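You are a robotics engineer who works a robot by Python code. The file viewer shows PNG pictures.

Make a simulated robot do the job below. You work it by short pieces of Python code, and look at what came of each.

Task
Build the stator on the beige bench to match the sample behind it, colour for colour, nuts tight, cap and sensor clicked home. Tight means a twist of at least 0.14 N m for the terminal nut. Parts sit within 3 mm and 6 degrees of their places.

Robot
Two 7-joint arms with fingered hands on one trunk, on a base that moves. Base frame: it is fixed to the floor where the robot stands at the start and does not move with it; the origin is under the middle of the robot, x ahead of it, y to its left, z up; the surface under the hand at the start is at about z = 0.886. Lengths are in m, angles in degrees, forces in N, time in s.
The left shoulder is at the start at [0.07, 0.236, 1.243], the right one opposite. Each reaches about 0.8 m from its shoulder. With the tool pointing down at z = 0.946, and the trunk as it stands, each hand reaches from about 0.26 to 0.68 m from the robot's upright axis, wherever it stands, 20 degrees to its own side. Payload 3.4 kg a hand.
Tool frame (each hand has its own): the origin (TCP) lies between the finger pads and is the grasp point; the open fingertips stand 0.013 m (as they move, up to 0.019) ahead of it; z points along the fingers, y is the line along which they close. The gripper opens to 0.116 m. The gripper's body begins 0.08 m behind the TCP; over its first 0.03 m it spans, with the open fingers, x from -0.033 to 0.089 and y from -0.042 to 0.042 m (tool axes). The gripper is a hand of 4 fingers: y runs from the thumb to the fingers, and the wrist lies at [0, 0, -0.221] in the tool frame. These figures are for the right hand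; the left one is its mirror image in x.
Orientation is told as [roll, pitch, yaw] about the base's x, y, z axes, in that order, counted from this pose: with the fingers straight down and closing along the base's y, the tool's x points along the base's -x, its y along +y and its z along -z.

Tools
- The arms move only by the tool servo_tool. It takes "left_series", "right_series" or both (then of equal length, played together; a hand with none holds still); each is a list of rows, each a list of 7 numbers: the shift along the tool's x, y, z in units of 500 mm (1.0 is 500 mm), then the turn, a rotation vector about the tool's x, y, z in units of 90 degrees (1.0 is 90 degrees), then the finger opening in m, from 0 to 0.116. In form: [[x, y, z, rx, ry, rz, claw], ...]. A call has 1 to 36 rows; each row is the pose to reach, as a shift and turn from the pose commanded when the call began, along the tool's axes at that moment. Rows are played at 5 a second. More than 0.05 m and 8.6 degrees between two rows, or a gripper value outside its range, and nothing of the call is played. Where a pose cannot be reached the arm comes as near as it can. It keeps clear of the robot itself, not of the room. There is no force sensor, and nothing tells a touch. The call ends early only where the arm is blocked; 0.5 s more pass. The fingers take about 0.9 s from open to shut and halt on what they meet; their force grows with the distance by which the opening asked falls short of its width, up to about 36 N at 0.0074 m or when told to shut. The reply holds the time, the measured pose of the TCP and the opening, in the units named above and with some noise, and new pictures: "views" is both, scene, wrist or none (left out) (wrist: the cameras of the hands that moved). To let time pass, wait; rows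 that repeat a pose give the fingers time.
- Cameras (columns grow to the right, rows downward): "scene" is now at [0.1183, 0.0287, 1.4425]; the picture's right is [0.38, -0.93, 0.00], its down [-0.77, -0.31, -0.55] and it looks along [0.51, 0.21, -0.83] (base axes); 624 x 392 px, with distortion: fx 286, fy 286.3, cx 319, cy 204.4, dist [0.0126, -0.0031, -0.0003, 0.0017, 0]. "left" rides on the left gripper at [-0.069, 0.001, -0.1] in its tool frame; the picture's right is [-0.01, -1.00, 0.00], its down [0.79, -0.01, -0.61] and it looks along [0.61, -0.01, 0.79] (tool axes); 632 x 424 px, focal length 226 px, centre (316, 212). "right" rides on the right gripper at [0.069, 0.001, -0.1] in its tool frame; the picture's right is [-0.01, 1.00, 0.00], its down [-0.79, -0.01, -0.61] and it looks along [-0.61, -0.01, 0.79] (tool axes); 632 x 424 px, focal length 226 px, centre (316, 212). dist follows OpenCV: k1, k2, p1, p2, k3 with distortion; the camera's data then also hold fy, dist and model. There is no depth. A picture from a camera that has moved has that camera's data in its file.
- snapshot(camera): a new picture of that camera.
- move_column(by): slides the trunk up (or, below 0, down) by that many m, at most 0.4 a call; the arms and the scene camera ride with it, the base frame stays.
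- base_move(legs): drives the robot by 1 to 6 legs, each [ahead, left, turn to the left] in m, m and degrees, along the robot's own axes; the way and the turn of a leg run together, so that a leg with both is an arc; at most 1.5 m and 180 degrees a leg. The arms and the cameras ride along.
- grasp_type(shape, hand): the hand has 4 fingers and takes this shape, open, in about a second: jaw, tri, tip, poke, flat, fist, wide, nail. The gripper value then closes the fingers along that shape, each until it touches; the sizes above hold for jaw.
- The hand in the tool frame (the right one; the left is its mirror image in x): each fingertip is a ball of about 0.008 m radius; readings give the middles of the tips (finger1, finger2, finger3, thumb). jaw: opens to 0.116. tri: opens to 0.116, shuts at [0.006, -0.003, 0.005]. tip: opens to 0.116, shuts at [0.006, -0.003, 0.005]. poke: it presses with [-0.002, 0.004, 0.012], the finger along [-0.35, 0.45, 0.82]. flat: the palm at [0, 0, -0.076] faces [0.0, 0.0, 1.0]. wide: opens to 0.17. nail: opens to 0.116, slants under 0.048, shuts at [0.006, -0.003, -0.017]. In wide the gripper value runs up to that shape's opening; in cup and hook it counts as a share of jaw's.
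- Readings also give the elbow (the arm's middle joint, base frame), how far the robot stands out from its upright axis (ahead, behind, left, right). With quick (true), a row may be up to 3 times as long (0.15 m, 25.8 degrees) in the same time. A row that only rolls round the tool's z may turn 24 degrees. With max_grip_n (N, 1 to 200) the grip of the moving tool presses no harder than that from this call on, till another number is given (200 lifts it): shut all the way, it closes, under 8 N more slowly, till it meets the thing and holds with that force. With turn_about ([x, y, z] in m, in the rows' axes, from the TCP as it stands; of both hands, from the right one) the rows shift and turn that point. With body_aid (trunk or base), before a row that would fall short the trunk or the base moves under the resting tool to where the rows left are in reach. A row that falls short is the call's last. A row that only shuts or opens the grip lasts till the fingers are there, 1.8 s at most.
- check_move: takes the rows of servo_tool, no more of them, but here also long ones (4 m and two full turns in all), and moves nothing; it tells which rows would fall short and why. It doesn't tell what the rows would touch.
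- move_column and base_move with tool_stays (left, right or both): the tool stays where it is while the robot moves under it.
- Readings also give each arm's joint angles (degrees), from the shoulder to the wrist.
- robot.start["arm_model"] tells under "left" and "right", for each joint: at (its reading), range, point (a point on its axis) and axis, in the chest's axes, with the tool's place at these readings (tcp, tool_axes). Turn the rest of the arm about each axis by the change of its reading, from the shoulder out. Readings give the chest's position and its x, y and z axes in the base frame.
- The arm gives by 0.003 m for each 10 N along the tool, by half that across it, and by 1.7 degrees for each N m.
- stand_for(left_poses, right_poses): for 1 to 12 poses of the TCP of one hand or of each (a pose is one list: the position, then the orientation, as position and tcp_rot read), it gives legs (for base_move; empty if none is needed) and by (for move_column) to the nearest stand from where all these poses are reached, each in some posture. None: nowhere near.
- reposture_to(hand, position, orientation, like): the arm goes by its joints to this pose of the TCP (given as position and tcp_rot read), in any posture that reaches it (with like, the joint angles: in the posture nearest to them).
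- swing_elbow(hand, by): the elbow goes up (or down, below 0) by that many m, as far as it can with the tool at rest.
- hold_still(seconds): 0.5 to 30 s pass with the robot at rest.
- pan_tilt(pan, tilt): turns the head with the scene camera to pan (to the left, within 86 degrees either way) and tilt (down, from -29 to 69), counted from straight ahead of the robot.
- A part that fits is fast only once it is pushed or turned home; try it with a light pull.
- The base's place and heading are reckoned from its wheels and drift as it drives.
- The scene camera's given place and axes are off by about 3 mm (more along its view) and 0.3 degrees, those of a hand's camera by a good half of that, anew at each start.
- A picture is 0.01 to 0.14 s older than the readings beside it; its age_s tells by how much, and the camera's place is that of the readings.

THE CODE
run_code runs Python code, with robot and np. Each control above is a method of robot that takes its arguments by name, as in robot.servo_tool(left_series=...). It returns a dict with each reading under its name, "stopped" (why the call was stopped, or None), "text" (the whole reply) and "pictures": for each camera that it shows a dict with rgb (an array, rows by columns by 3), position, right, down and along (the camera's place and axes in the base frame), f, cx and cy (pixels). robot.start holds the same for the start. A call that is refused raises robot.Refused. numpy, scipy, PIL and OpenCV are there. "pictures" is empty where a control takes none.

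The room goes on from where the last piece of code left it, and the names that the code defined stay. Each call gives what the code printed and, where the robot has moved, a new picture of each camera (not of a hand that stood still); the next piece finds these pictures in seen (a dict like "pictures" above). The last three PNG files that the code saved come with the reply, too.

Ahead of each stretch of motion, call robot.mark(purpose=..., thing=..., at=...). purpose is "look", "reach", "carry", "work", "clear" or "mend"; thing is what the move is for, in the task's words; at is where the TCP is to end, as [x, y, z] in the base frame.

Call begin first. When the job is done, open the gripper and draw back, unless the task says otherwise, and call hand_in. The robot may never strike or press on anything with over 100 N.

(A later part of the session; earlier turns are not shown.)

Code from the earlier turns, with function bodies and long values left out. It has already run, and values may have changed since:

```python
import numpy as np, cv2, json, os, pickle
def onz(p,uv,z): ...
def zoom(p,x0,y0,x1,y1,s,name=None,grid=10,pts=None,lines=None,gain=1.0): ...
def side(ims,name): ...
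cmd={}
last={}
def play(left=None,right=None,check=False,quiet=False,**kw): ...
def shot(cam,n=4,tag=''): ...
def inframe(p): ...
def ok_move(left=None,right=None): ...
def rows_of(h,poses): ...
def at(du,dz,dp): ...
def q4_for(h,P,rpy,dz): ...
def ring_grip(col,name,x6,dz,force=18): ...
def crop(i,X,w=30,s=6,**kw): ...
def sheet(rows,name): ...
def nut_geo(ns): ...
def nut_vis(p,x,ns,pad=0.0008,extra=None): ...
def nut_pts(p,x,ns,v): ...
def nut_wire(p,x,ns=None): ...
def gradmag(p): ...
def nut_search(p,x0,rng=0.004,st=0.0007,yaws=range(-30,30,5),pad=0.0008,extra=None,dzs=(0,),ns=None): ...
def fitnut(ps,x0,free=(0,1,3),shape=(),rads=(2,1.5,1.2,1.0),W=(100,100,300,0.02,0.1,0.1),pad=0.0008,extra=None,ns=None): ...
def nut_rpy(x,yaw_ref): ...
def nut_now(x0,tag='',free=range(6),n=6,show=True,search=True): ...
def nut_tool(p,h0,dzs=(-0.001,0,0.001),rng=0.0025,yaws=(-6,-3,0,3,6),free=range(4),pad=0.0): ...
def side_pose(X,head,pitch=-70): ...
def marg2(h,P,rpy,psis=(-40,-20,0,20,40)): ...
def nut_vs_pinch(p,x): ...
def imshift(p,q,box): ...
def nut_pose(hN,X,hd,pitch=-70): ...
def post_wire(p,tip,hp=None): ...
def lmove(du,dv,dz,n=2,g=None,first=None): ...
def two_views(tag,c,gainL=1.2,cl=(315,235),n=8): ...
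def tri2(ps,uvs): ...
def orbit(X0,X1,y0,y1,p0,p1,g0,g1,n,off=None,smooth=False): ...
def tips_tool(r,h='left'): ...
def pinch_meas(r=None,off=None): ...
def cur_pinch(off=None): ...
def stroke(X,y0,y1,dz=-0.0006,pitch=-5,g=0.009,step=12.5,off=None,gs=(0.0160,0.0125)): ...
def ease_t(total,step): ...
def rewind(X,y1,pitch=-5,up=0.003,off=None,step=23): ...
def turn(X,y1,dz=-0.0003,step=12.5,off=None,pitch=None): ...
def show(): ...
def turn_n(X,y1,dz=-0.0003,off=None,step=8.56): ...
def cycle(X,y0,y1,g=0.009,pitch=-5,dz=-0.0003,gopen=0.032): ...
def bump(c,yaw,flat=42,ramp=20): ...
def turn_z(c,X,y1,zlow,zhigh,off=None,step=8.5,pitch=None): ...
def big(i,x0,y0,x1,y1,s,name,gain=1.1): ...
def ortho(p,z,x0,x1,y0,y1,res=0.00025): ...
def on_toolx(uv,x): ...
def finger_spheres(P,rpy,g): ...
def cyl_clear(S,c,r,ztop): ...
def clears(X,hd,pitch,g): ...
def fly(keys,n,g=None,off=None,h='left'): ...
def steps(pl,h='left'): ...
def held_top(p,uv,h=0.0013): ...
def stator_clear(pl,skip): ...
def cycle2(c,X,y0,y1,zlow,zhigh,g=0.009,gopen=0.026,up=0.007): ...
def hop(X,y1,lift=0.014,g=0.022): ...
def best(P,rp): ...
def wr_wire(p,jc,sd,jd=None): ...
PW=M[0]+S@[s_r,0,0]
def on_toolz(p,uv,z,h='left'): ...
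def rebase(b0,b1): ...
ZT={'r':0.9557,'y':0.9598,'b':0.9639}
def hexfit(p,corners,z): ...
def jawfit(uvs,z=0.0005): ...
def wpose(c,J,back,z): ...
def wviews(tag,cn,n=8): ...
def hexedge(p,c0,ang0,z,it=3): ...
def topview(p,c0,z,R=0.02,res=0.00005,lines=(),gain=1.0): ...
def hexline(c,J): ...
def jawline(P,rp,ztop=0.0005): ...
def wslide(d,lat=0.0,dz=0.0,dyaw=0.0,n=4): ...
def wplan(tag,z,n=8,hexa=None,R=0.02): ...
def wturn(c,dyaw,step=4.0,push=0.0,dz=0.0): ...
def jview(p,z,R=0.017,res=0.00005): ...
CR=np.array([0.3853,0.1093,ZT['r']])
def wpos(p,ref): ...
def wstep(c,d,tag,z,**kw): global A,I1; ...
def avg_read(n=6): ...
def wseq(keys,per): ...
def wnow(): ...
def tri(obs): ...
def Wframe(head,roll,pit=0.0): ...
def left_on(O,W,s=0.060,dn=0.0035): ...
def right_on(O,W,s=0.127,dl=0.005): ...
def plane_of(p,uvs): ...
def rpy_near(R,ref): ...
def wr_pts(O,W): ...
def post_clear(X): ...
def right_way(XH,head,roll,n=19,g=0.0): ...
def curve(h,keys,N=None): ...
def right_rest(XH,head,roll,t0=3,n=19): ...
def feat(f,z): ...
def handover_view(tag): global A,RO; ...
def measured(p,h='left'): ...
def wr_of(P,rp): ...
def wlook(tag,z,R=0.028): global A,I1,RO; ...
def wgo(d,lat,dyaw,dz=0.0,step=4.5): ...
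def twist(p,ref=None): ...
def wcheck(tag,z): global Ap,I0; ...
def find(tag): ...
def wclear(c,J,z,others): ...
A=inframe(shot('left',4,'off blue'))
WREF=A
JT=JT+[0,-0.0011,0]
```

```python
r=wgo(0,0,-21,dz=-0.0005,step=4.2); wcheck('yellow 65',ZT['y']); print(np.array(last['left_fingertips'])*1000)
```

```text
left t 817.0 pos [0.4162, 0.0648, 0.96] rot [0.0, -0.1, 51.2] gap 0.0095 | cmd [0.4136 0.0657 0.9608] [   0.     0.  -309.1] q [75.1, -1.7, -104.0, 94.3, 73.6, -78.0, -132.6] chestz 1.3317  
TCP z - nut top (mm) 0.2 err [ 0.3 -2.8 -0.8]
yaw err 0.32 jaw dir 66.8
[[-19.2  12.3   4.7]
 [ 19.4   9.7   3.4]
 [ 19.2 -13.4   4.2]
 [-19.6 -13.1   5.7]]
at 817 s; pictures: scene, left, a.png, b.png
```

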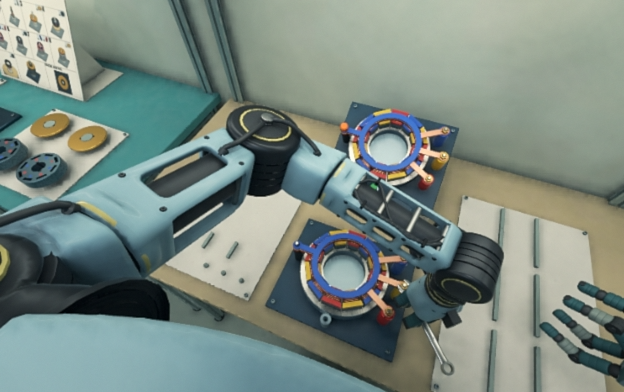

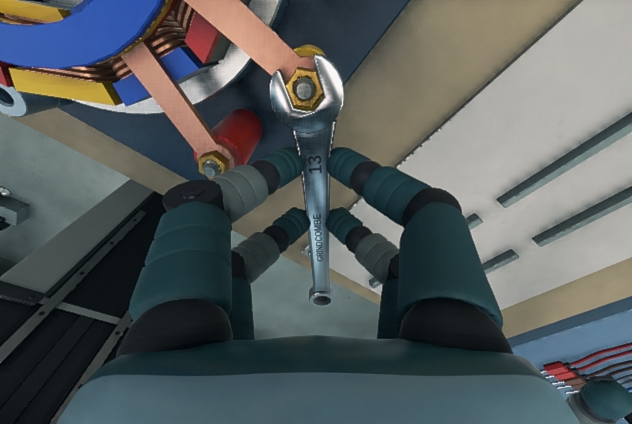

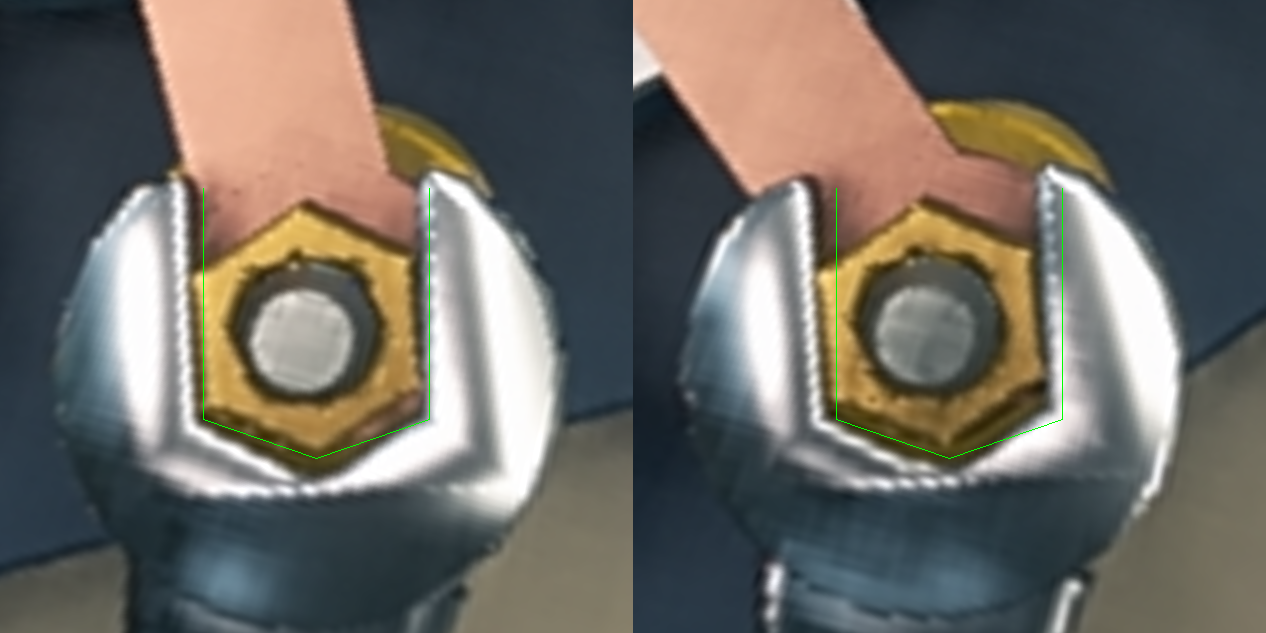

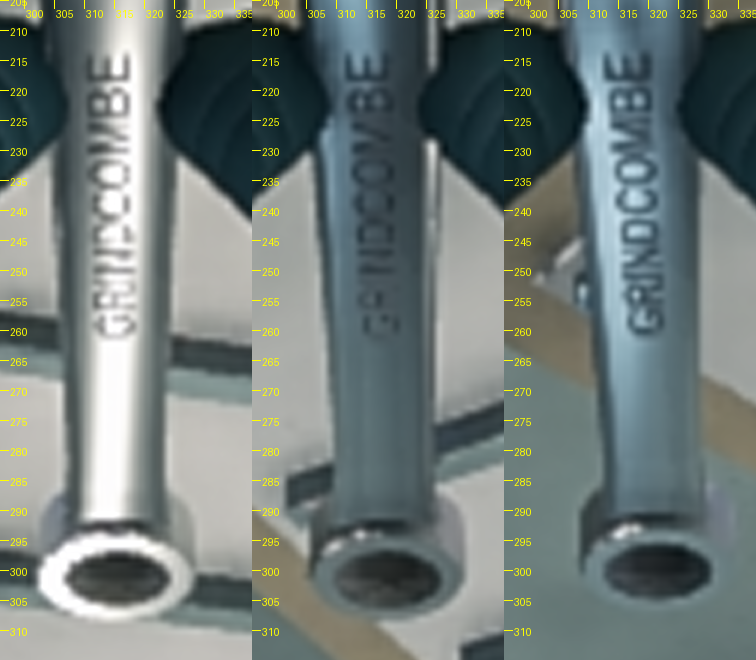

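```python
o,J0,z0=wnow(); Jr=J0+30.3; print(J0%360,Jr%360)
CR2=np.array([0.3855,0.1105,ZT['r']]); zr=ZT['r']+0.0024
keys=[(o,J0,0,z0),(o,J0+5.5,0.0,z0+0.0006),(o,J0+6,0.016,z0+0.0012),(o*0.8+CR2[:2]*0.2,J0+11,0.026,z0+0.0015),(o*0.2+CR2[:2]*0.8,J0+25,0.025,z0-0.001),(CR2,Jr,0.0195,zr+0.0004),(CR2,Jr,0.0155,zr)]
pl=wseq(keys,[2,3,1,3,1,2]); print(steps(pl)); ok_move(pl)
print([round(1000*min(cyl_clear(np.array(finger_spheres(P,rp,0.0096)),CR[:2],0.004,CR[2]+0.009),cyl_clear(np.array(finger_spheres(P,rp,0.0096)),CR[:2],0.013,CR[2]-0.006))) for P,rp,g in pl])
robot.mark(purpose='clear',thing='terminal nut',at=pl[4][0].tolist())
r=play(pl[:5]); print('yaw err',round((last['left_tcp_rot'][2]-cmd['left']['rpy'][2]+180)%360-180,2))
robot.mark(purpose='reach',thing='terminal nut',at=pl[-1][0].tolist())
A=inframe(shot('left',4,'off yellow'))
if last['left_finger_gap']>0.008:
    r=play(pl[5:]); Ap=A; wlook('jaw at red 3',ZT['r'],R=0.026); side([zoom(q,262,10,360,315,3,grid=10) for q in (WREF,Ap,A)],'b.png')
```

```text
66.80000000000001 97.10000000000002
(np.float64(0.0145), np.float64(5.3))
[15, 16, 18, 21, 24, 32, 32, 33, 34, 31, 29, 27]
left t 818.4 pos [0.4117, 0.0473, 0.9643] rot [0.2, -0.3, 56.5] gap 0.0098 | cmd [0.4135 0.0474 0.962 ] [   0.     0.  -303.1] q [74.2, -5.2, -103.2, 91.1, 73.6, -79.3, -127.1] chestz 1.3316  
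yaw err -0.38
left t 820.1 pos [0.3833, 0.0418, 0.959] rot [0.1, -0.3, 81.3] gap 0.0098 | cmd [0.383  0.0423 0.9581] [   0.     0.  -278.8] q [70.7, -5.0, -102.9, 95.7, 69.5, -81.6, -97.6] chestz 1.3316  
TCP z - nut top (mm) 3.3 err [-0.6 -0.2  0.9]
at 820 s; pictures: scene, left, a.png, b.png
```

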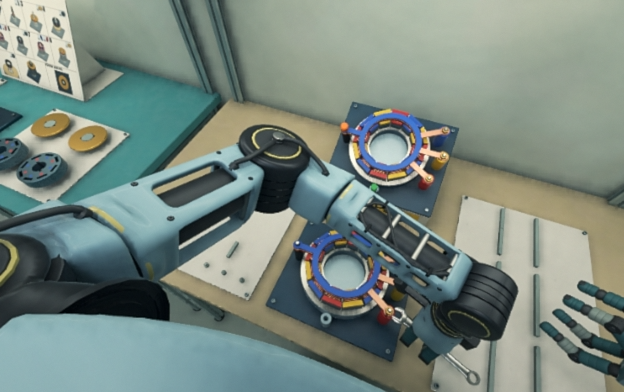

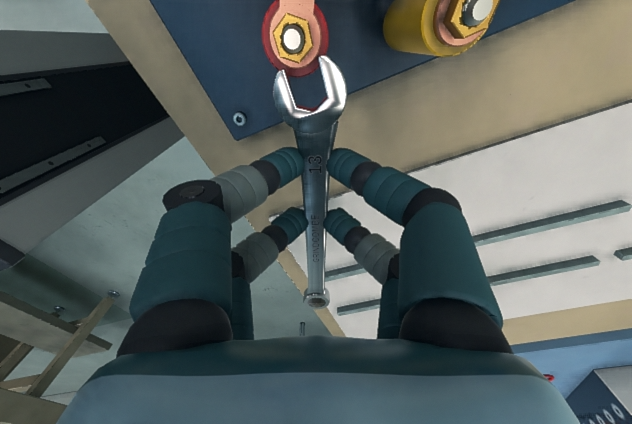

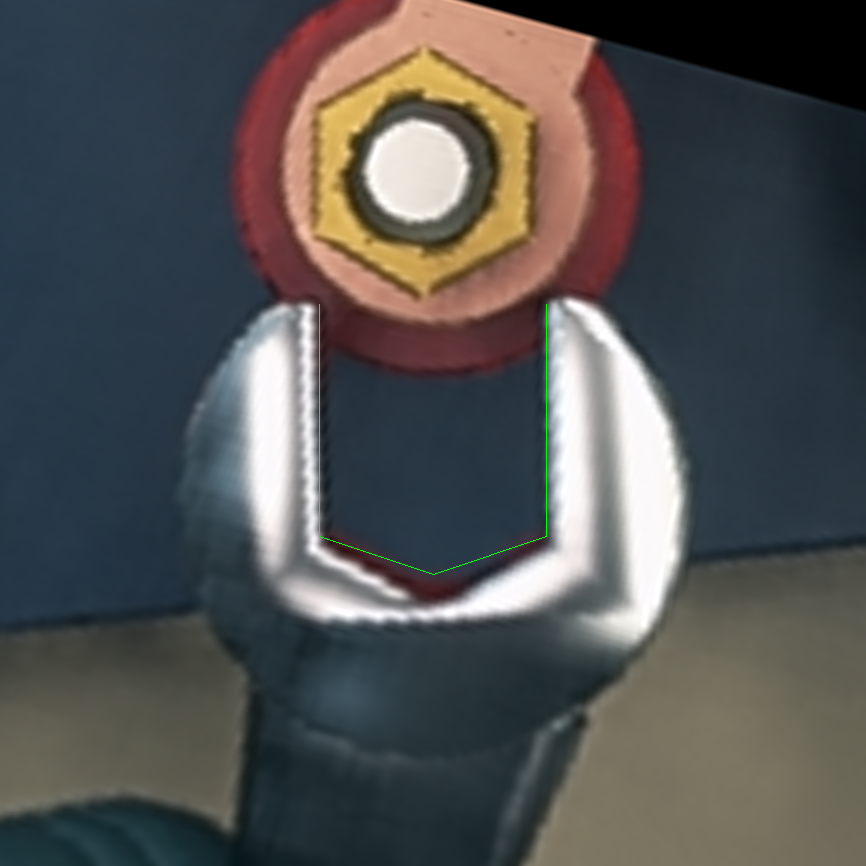

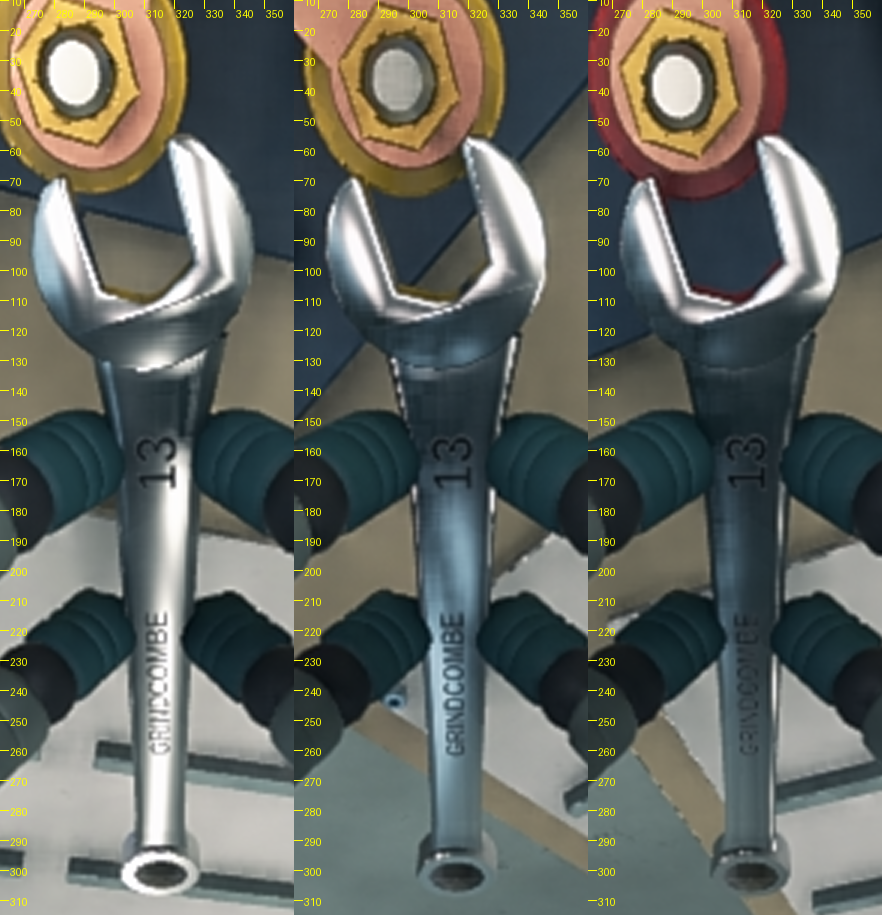

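```python
r=wslide(0.0032,lat=0.0006,dz=-0.0009,n=3); wlook('jaw at red 4',ZT['r'],R=0.024)
```

```text
left t 820.8 pos [0.3807, 0.0449, 0.9574] rot [0.1, -0.3, 81.2] gap 0.0098 | cmd [0.3821 0.0454 0.9572] [   0.     0.  -278.8] q [70.7, -4.5, -103.1, 96.4, 69.3, -81.5, -97.5] chestz 1.3316  
TCP z - nut top (mm) 1.7 err [-0.4  1.4  0.2]
at 821 s; pictures: scene, a.png
```

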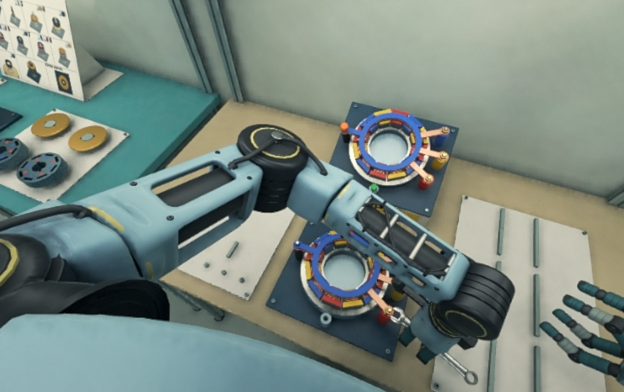

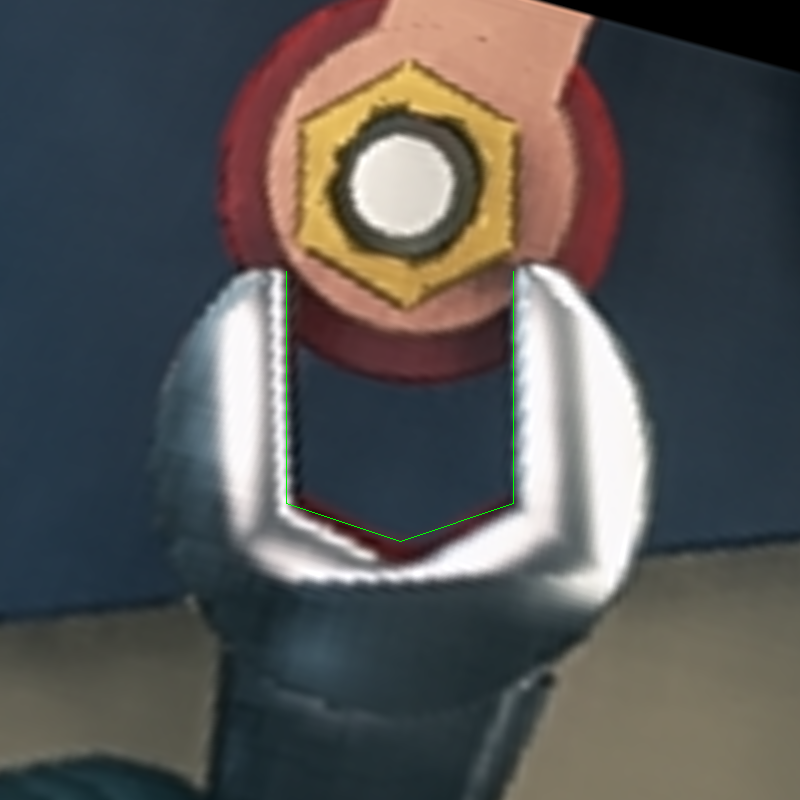

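```python
r=wslide(0.0042,lat=-0.0002,dz=0.0,n=3); wlook('jaw half on red 2',ZT['r'],R=0.022)
```

```text
left t 821.6 pos [0.3805, 0.0507, 0.9582] rot [0.1, -0.3, 81.2] gap 0.0098 | cmd [0.3817 0.0496 0.9572] [   0.     0.  -278.8] q [70.9, -3.5, -103.1, 97.4, 69.2, -81.5, -97.4] chestz 1.3316  
TCP z - nut top (mm) 2.5 err [1.2 1.1 1. ]
at 822 s; pictures: scene, left, a.png
```

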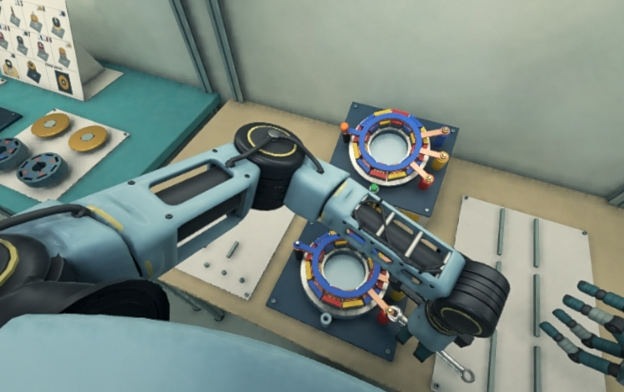

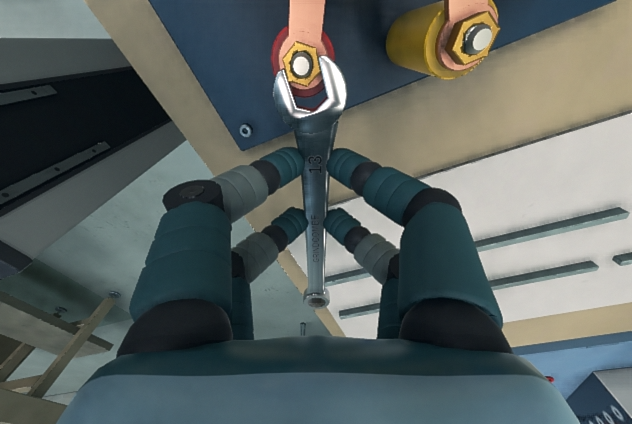

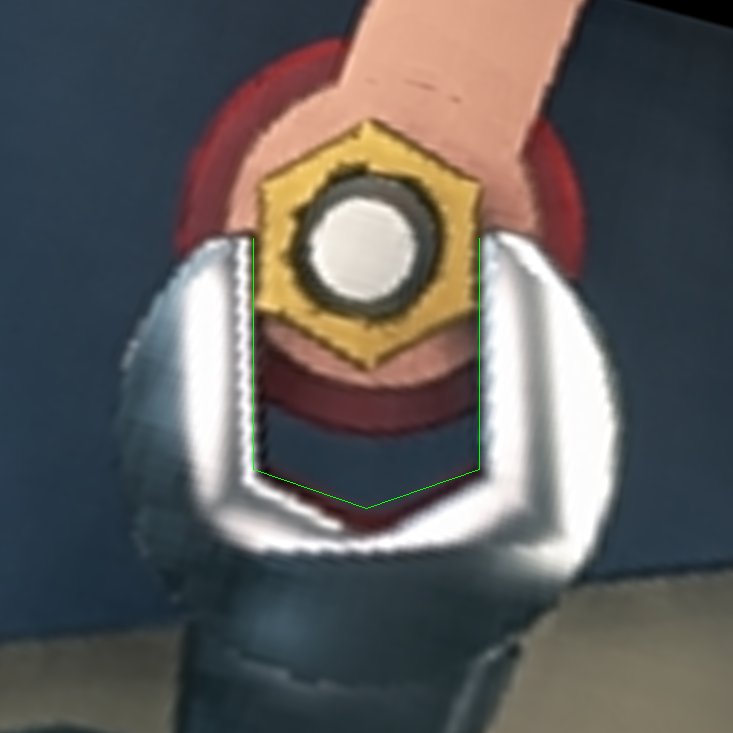

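```python
r=wgo(0.008,0.0005,-17,dz=-0.0003,step=4.0); wcheck('red 66',ZT['r']); print(np.array(last['left_fingertips'])*1000)
```

```text
left t 823.8 pos [0.3656, 0.0614, 0.9579] rot [0.1, -0.3, 64.3] gap 0.0098 | cmd [0.365  0.0611 0.9569] [   0.     0.  -295.8] q [73.6, -1.7, -105.9, 102.6, 70.1, -79.5, -110.6] chestz 1.3307  
TCP z - nut top (mm) 2.2 err [ 0.4 -0.5  1. ]
yaw err 0.12 jaw dir 80.1
[[-19.2  12.3   4.7]
 [ 19.2  10.6   5. ]
 [ 18.4 -13.4   4.5]
 [-18.8 -11.8   3.3]]
at 824 s; pictures: scene, left, a.png, b.png
```

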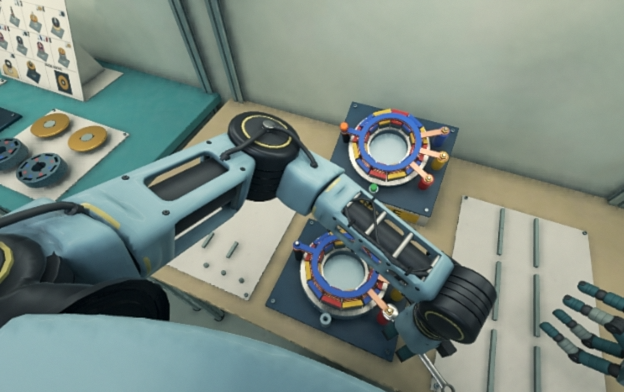

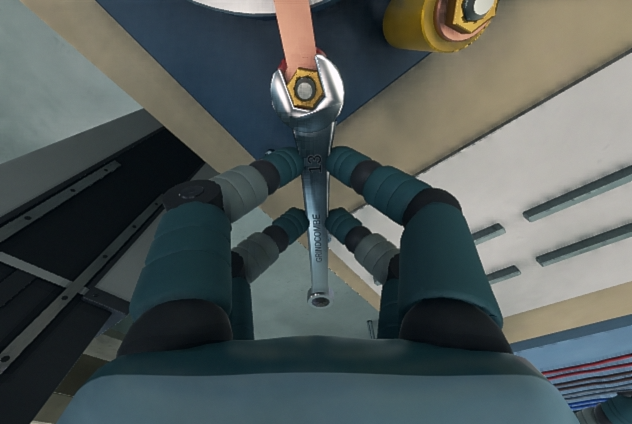

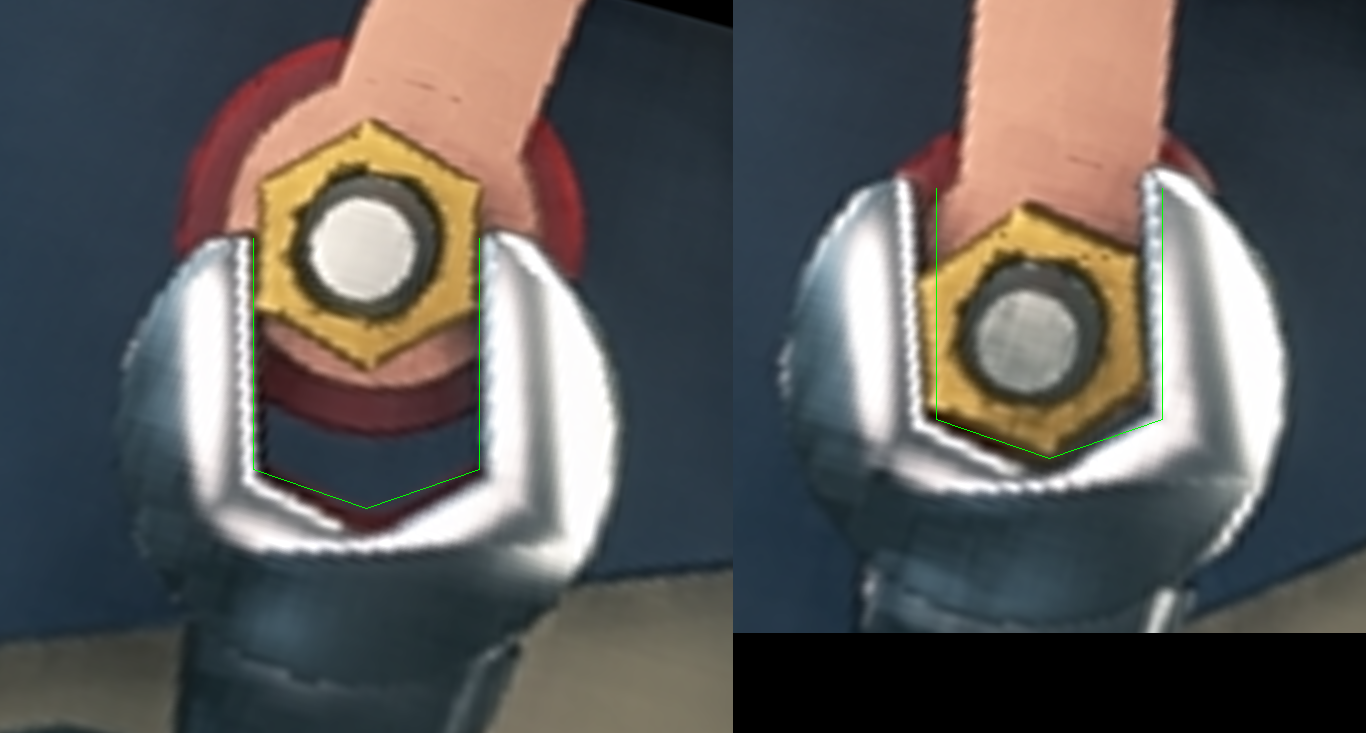

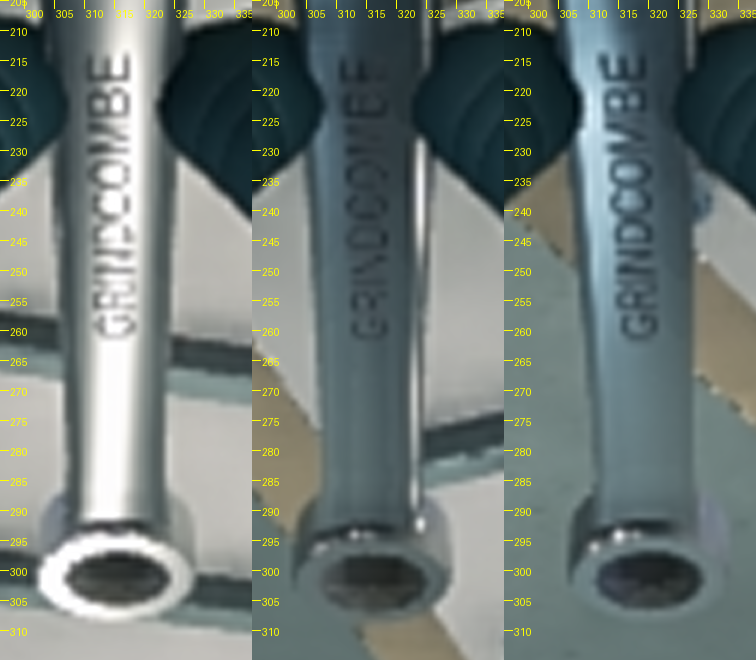

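```python
r=wgo(0,0,-8,dz=-0.0002,step=4.0); wcheck('red 74',ZT['r']); print(np.array(last['left_fingertips'])*1000)
```

```text
left t 825.0 pos [0.3597, 0.0629, 0.9573] rot [-0.1, -0.1, 55.9] gap 0.0099 | cmd [0.3583 0.0643 0.9567] [   0.     0.  -303.8] q [74.5, -0.9, -106.9, 104.7, 70.0, -78.5, -117.3] chestz 1.3307  
TCP z - nut top (mm) 1.6 err [-0.9 -1.7  0.6]
yaw err -0.28 jaw dir 72.1
[[-19.2  12.3   4.7]
 [ 19.2  10.6   5. ]
 [ 18.4 -13.4   4.5]
 [-18.8 -11.8   3.3]]
at 825 s; pictures: scene, left, a.png, b.png
```

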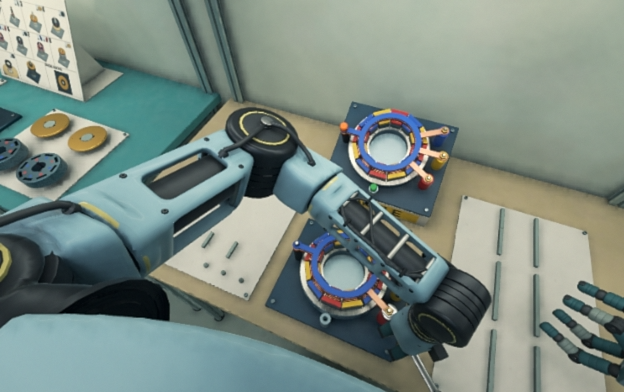

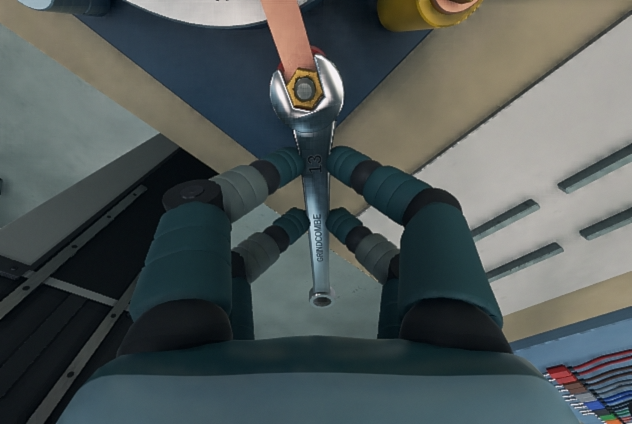

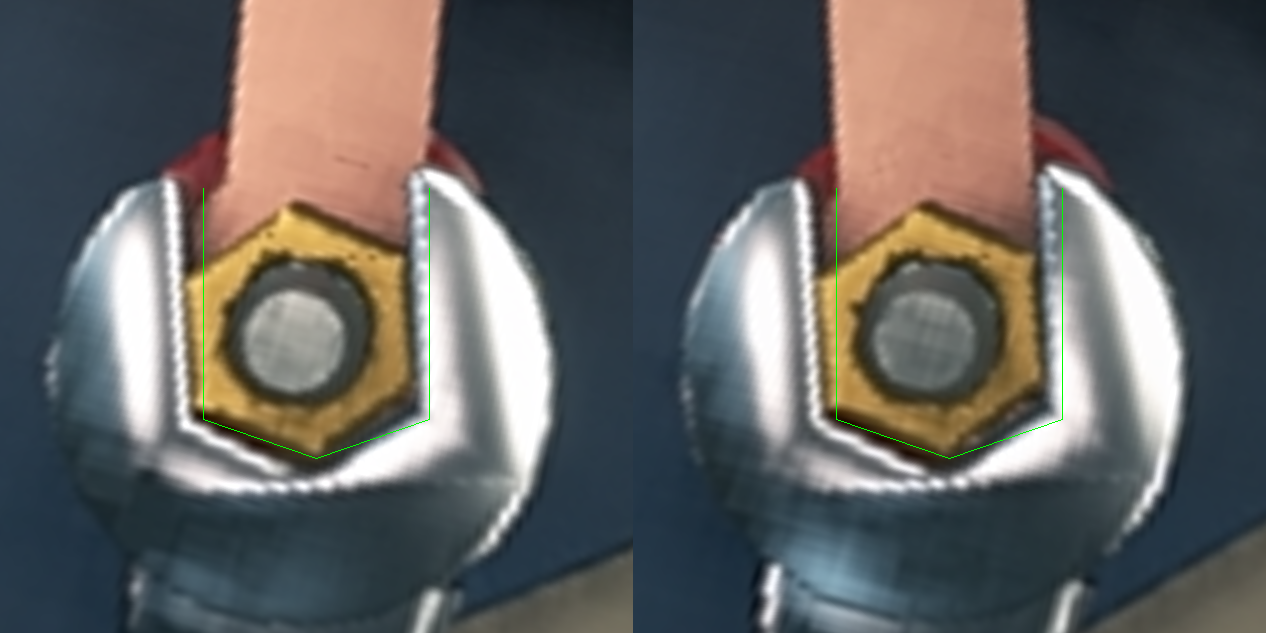

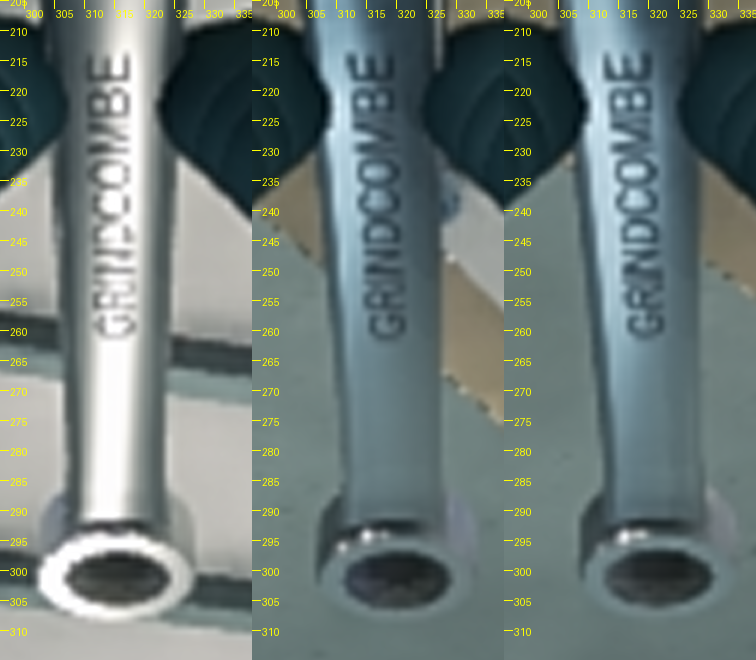

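```python
o,J0,z0=wnow()
keys=[(o,J0,0,z0),(o,J0+5.5,0.0,z0+0.0005),(o,J0+6,0.017,z0+0.0012)]
pl=wseq(keys,[2,3]); ok_move(pl); robot.mark(purpose='clear',thing='terminal nut',at=pl[-1][0].tolist()); r=play(pl)
A=inframe(shot('left',6,'off red')); side([zoom(q,262,10,360,315,3,grid=10) for q in (WREF,A)],'b.png')
PW2=np.array(PW)+[0.001,0.001,0]; c0=cmd['left']; y0=c0['rpy'][2]; y1=-80.5
N=30; s=np.ones(N); s[0]=0.15; s[1]=0.4; s[2]=0.8; s[-1]=0.15; s[-2]=0.4; s[-3]=0.75; yy=y0+(y1-y0)*np.cumsum(s)/s.sum()
L=curve('left',[(2.5,c0['P']+[0.0,-0.004,0.03],c0['rpy'],0.0),(7,[0.365,0.10,1.005],c0['rpy'],0.0),(15,[0.365,0.26,1.01],c0['rpy'],0.0),(23,[0.33,0.43,1.0],c0['rpy'],0.0),(26.5,PW2+[0.003,-0.004,0.065],c0['rpy'],0.0),(29.6,PW2+[0,0,0.028],c0['rpy'],0.0)])
L=[(P,np.array([0,0,y]),0.0) for (P,_,g),y in zip(L,yy)]; print(steps(L))
OB=[(0.416,0.229,0.075,0.962),(0.3905,0.339,0.006,0.971),(0.3853,0.1093,0.008,0.966),(0.4453,0.1083,0.008,0.970),(0.498,0.1362,0.008,0.974),(0.2687,0.4104,0.006,0.94),(0.2555,0.4555,0.006,0.94),(0.245,0.502,0.006,0.94),(0.2215,0.613,0.012,0.925),(0.0858,0.0859,0.13,2.0)]
print([round(1000*min(np.hypot(np.maximum(np.hypot(X[:,0]-x,X[:,1]-y)-r_,0),np.maximum(X[:,2]-z,0)).min() for x,y,r_,z in OB)) for X in (wr_pts(*wr_of(P,rp)) for P,rp,g in L)])
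print(robot.check_move(left_series=rows_of('left',L))['text'][:400])
```

```text
left t 826.5 pos [0.3581, 0.0476, 0.9586] rot [0.1, -0.1, 61.9] gap 0.0102 | cmd [0.3598 0.0452 0.9579] [   0.     0.  -297.8] q [73.1, -4.5, -105.8, 101.0, 70.3, -79.8, -111.9] chestz 1.3307  
(np.float64(0.0235), np.float64(8.15))
[7, 14, 20, 25, 29, 33, 37, 35, 36, 37, 33, 38, 42, 43, 43, 43, 40, 34, 35, 48, 68, 64, 58, 52, 43, 34, 30, 28, 30, 30]
every row is in reach
left fingertips at the last pose, as now bent (base frame): [[0.319, 0.464, 0.927], [0.312, 0.502, 0.928], [0.288, 0.498, 0.928], [0.295, 0.46, 0.928]]
at 826 s; pictures: scene, left, b.png
```

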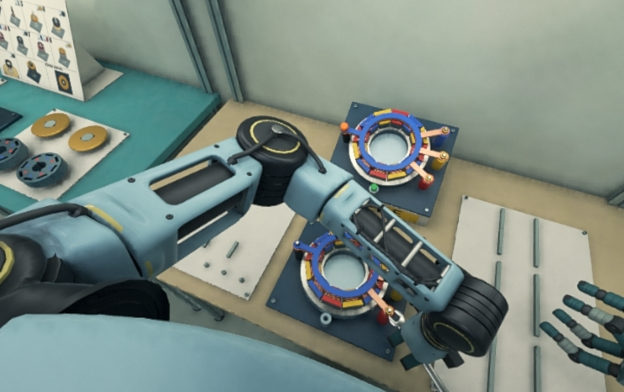

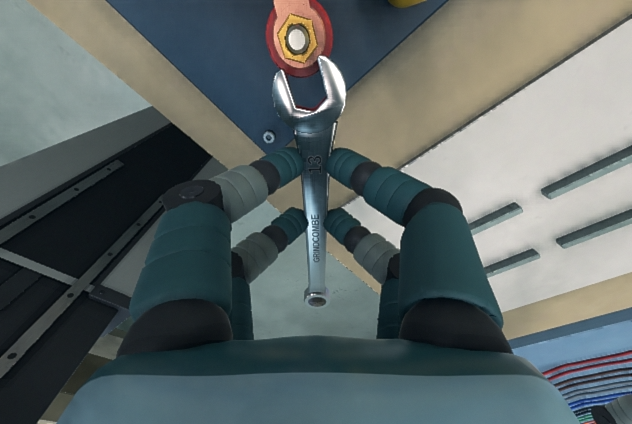

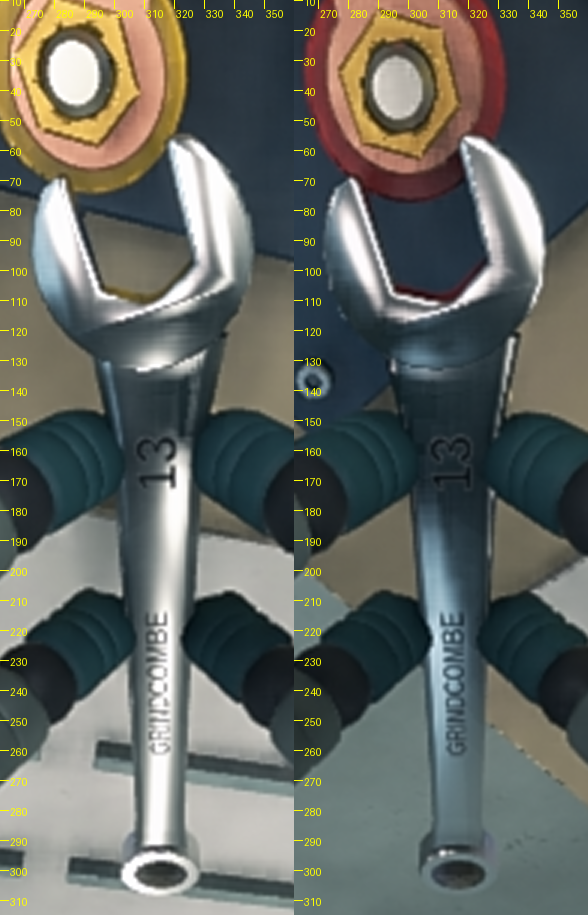

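```python
robot.mark(purpose='carry',thing='wrench',at=PW2.tolist()); r=play(L)
A=inframe(shot('left',8,'wrench over rails'))
side([zoom(find('hover wrench'),230,10,400,315,3,grid=10),zoom(A,230,10,400,315,3,grid=10),zoom(find('wrench lifted'),230,10,400,315,3,grid=10)],'a.png')
print(find('hover wrench')['position'],find('wrench lifted')['position'],A['position'])
```

```text
left t 833.5 pos [0.3027, 0.4814, 0.9329] rot [-0.3, -0.1, -80.6] gap 0.0102 | cmd [0.3036 0.4807 0.931 ] [  0.    0.  -80.5] q [53.4, 87.4, -91.0, 127.8, 63.8, -62.5, 43.0] chestz 1.3305  
[0.3183 0.4105 1.033 ] [0.314  0.4117 1.0147] [0.3149 0.4137 1.0313]
at 834 s; pictures: scene, left, a.png
```

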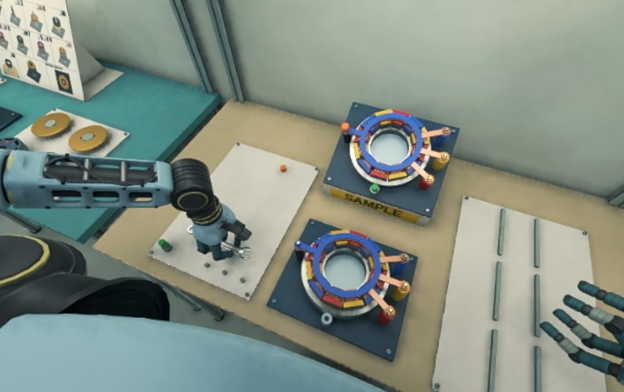

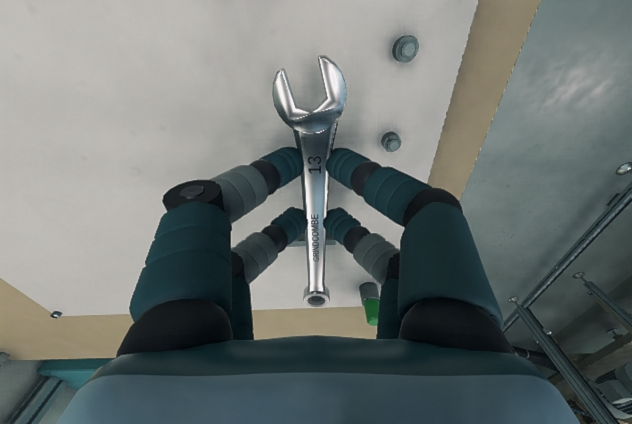

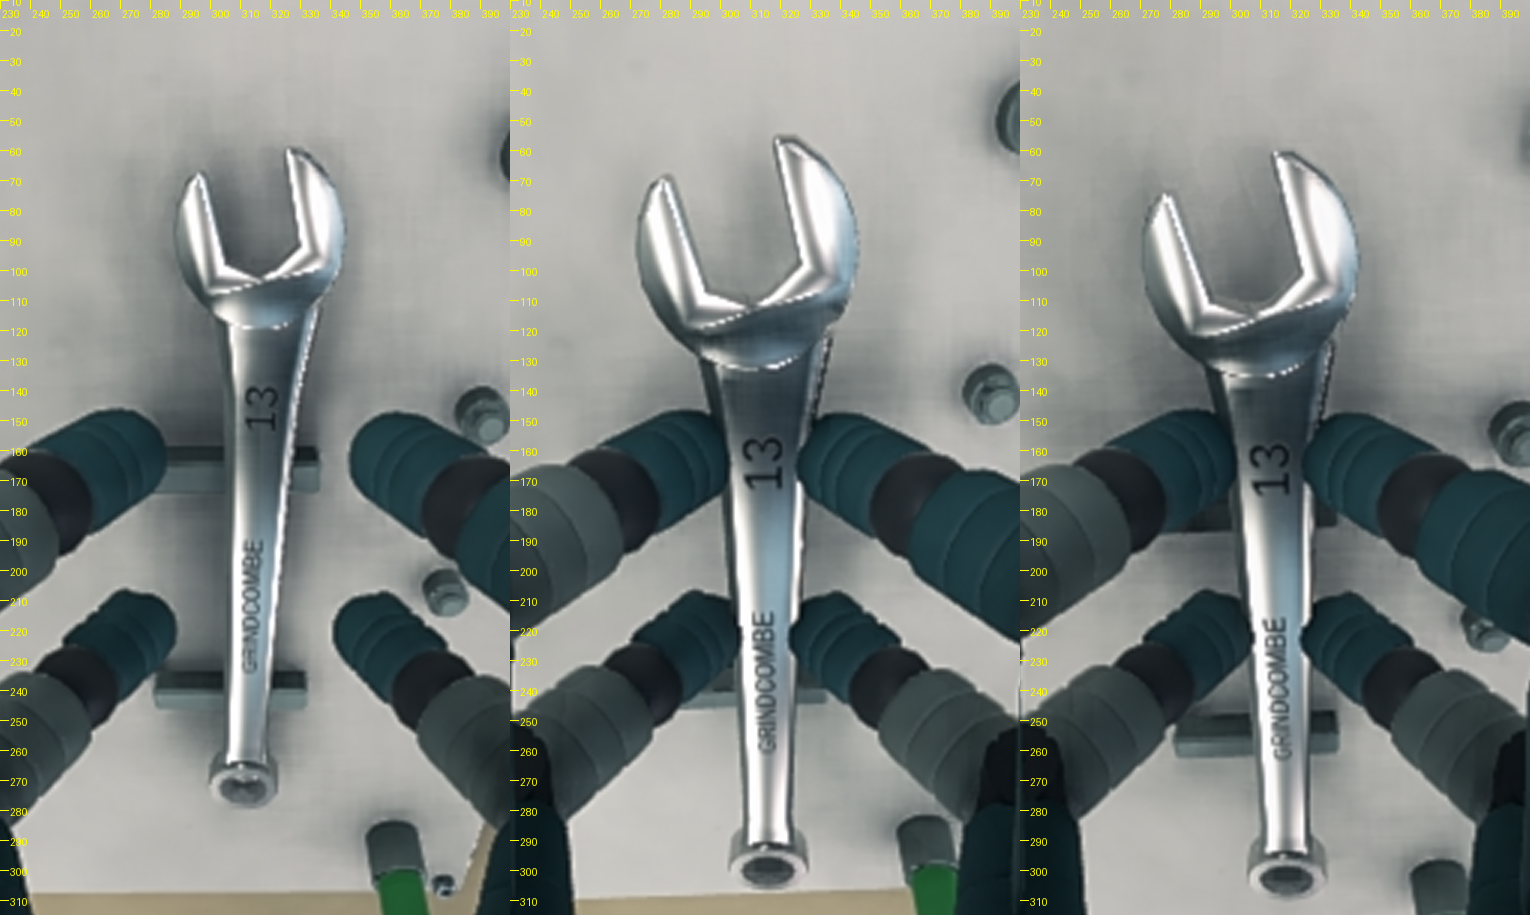

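```python
H=find('hover wrench'); Ar=find('wrench over rails'); G=find('around wrench')
side([zoom(H,370,30,430,170,7,grid=5),zoom(Ar,370,20,430,160,7,grid=5)],'a.png'); zoom(G,240,40,400,315,4,grid=10).save('b.png')
```

```text
at 834 s; pictures: a.png, b.png
```

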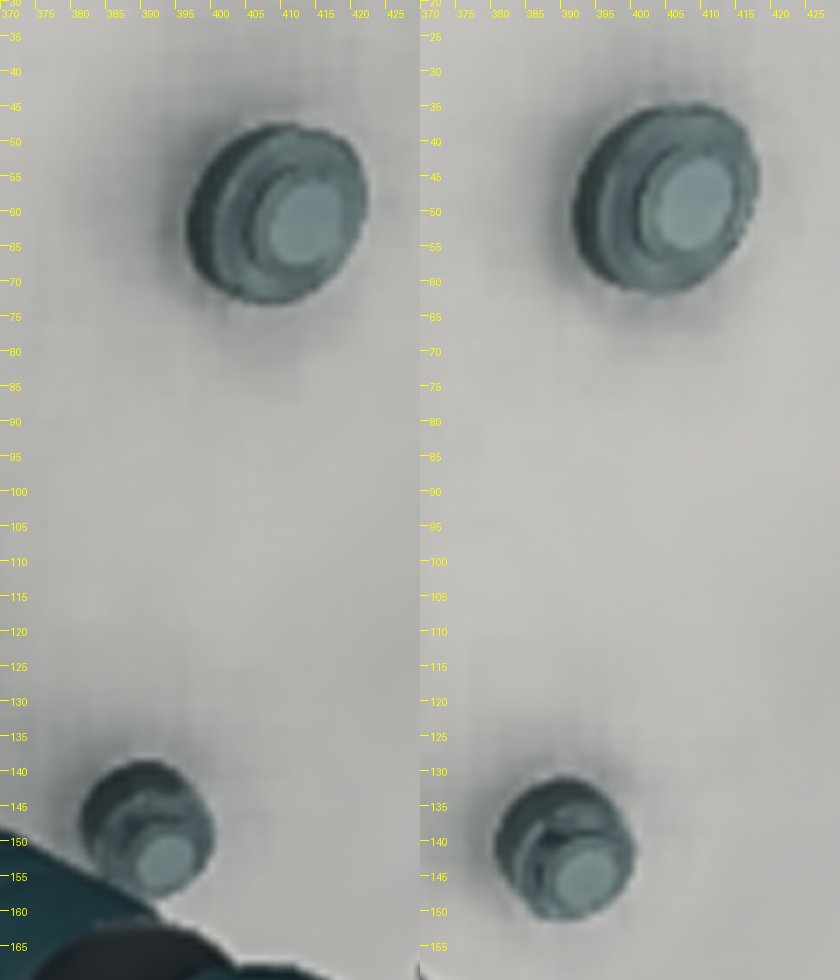

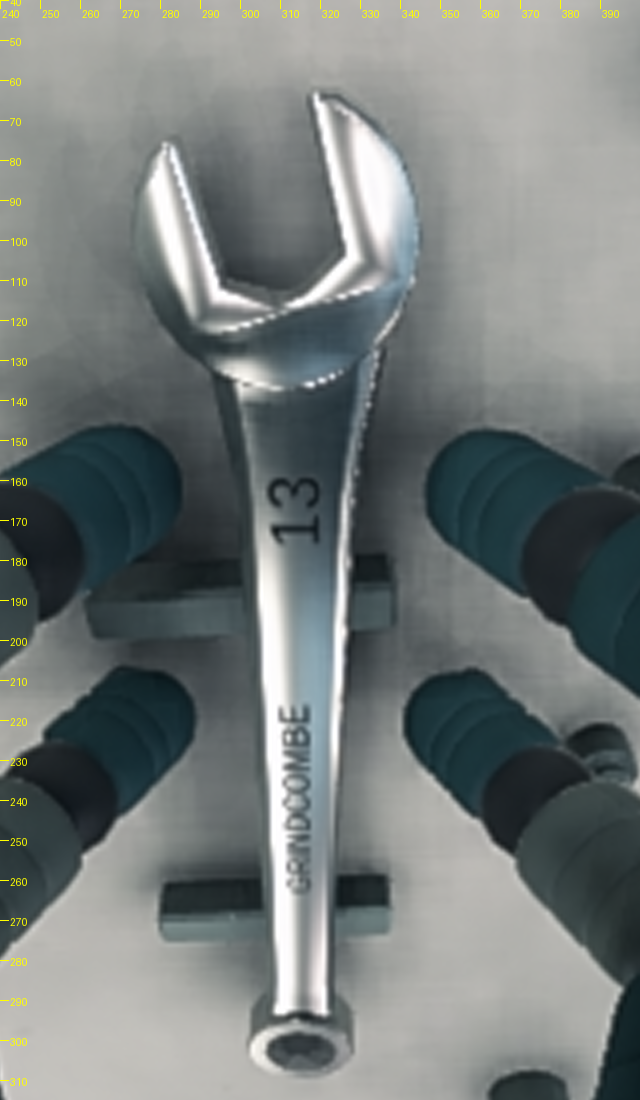

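```python
for a,b in (((413.3,61.5),(409,49.3)),((393.5,153),(393.5,144.5))):
    Xa=np.ravel(onz(H,a,0.898)); Xb=np.ravel(onz(Ar,b,0.898)); print(Xa.round(4),Xb.round(4),((Xb-Xa)*1000).round(1))
print(G['position'])
```

```text
[0.2687 0.4078 0.898 ] [0.2695 0.4089 0.898 ] [0.8 1.2 0. ]
[0.2578 0.4545 0.898 ] [0.2591 0.4552 0.898 ] [1.3 0.8 0. ]
[0.3152 0.411  1.0037]
at 834 s; pictures: none, as the robot has not moved
```

```python
Pd=PW2+[-0.0003,0.0018,-0.0022]; rp=np.array([0,0,-80.5])
L=curve('left',[(2,Pd+[0,0,0.012],rp,0.0),(4.6,Pd,rp,0.0)])
ok_move(L); r=play(L)
A=inframe(shot('left',6,'wrench on rails'))
side([zoom(G,240,40,400,315,3,grid=10),zoom(A,240,40,400,315,3,grid=10)],'a.png')
```

```text
left t 834.8 pos [0.3024, 0.4812, 0.9026] rot [-0.3, 0.0, -80.6] gap 0.0101 | cmd [0.3033 0.4825 0.9008] [  0.    0.  -80.5] q [50.6, 84.0, -92.6, 123.5, 60.5, -58.9, 44.0] chestz 1.3306
at 835 s; pictures: scene, left, a.png
```

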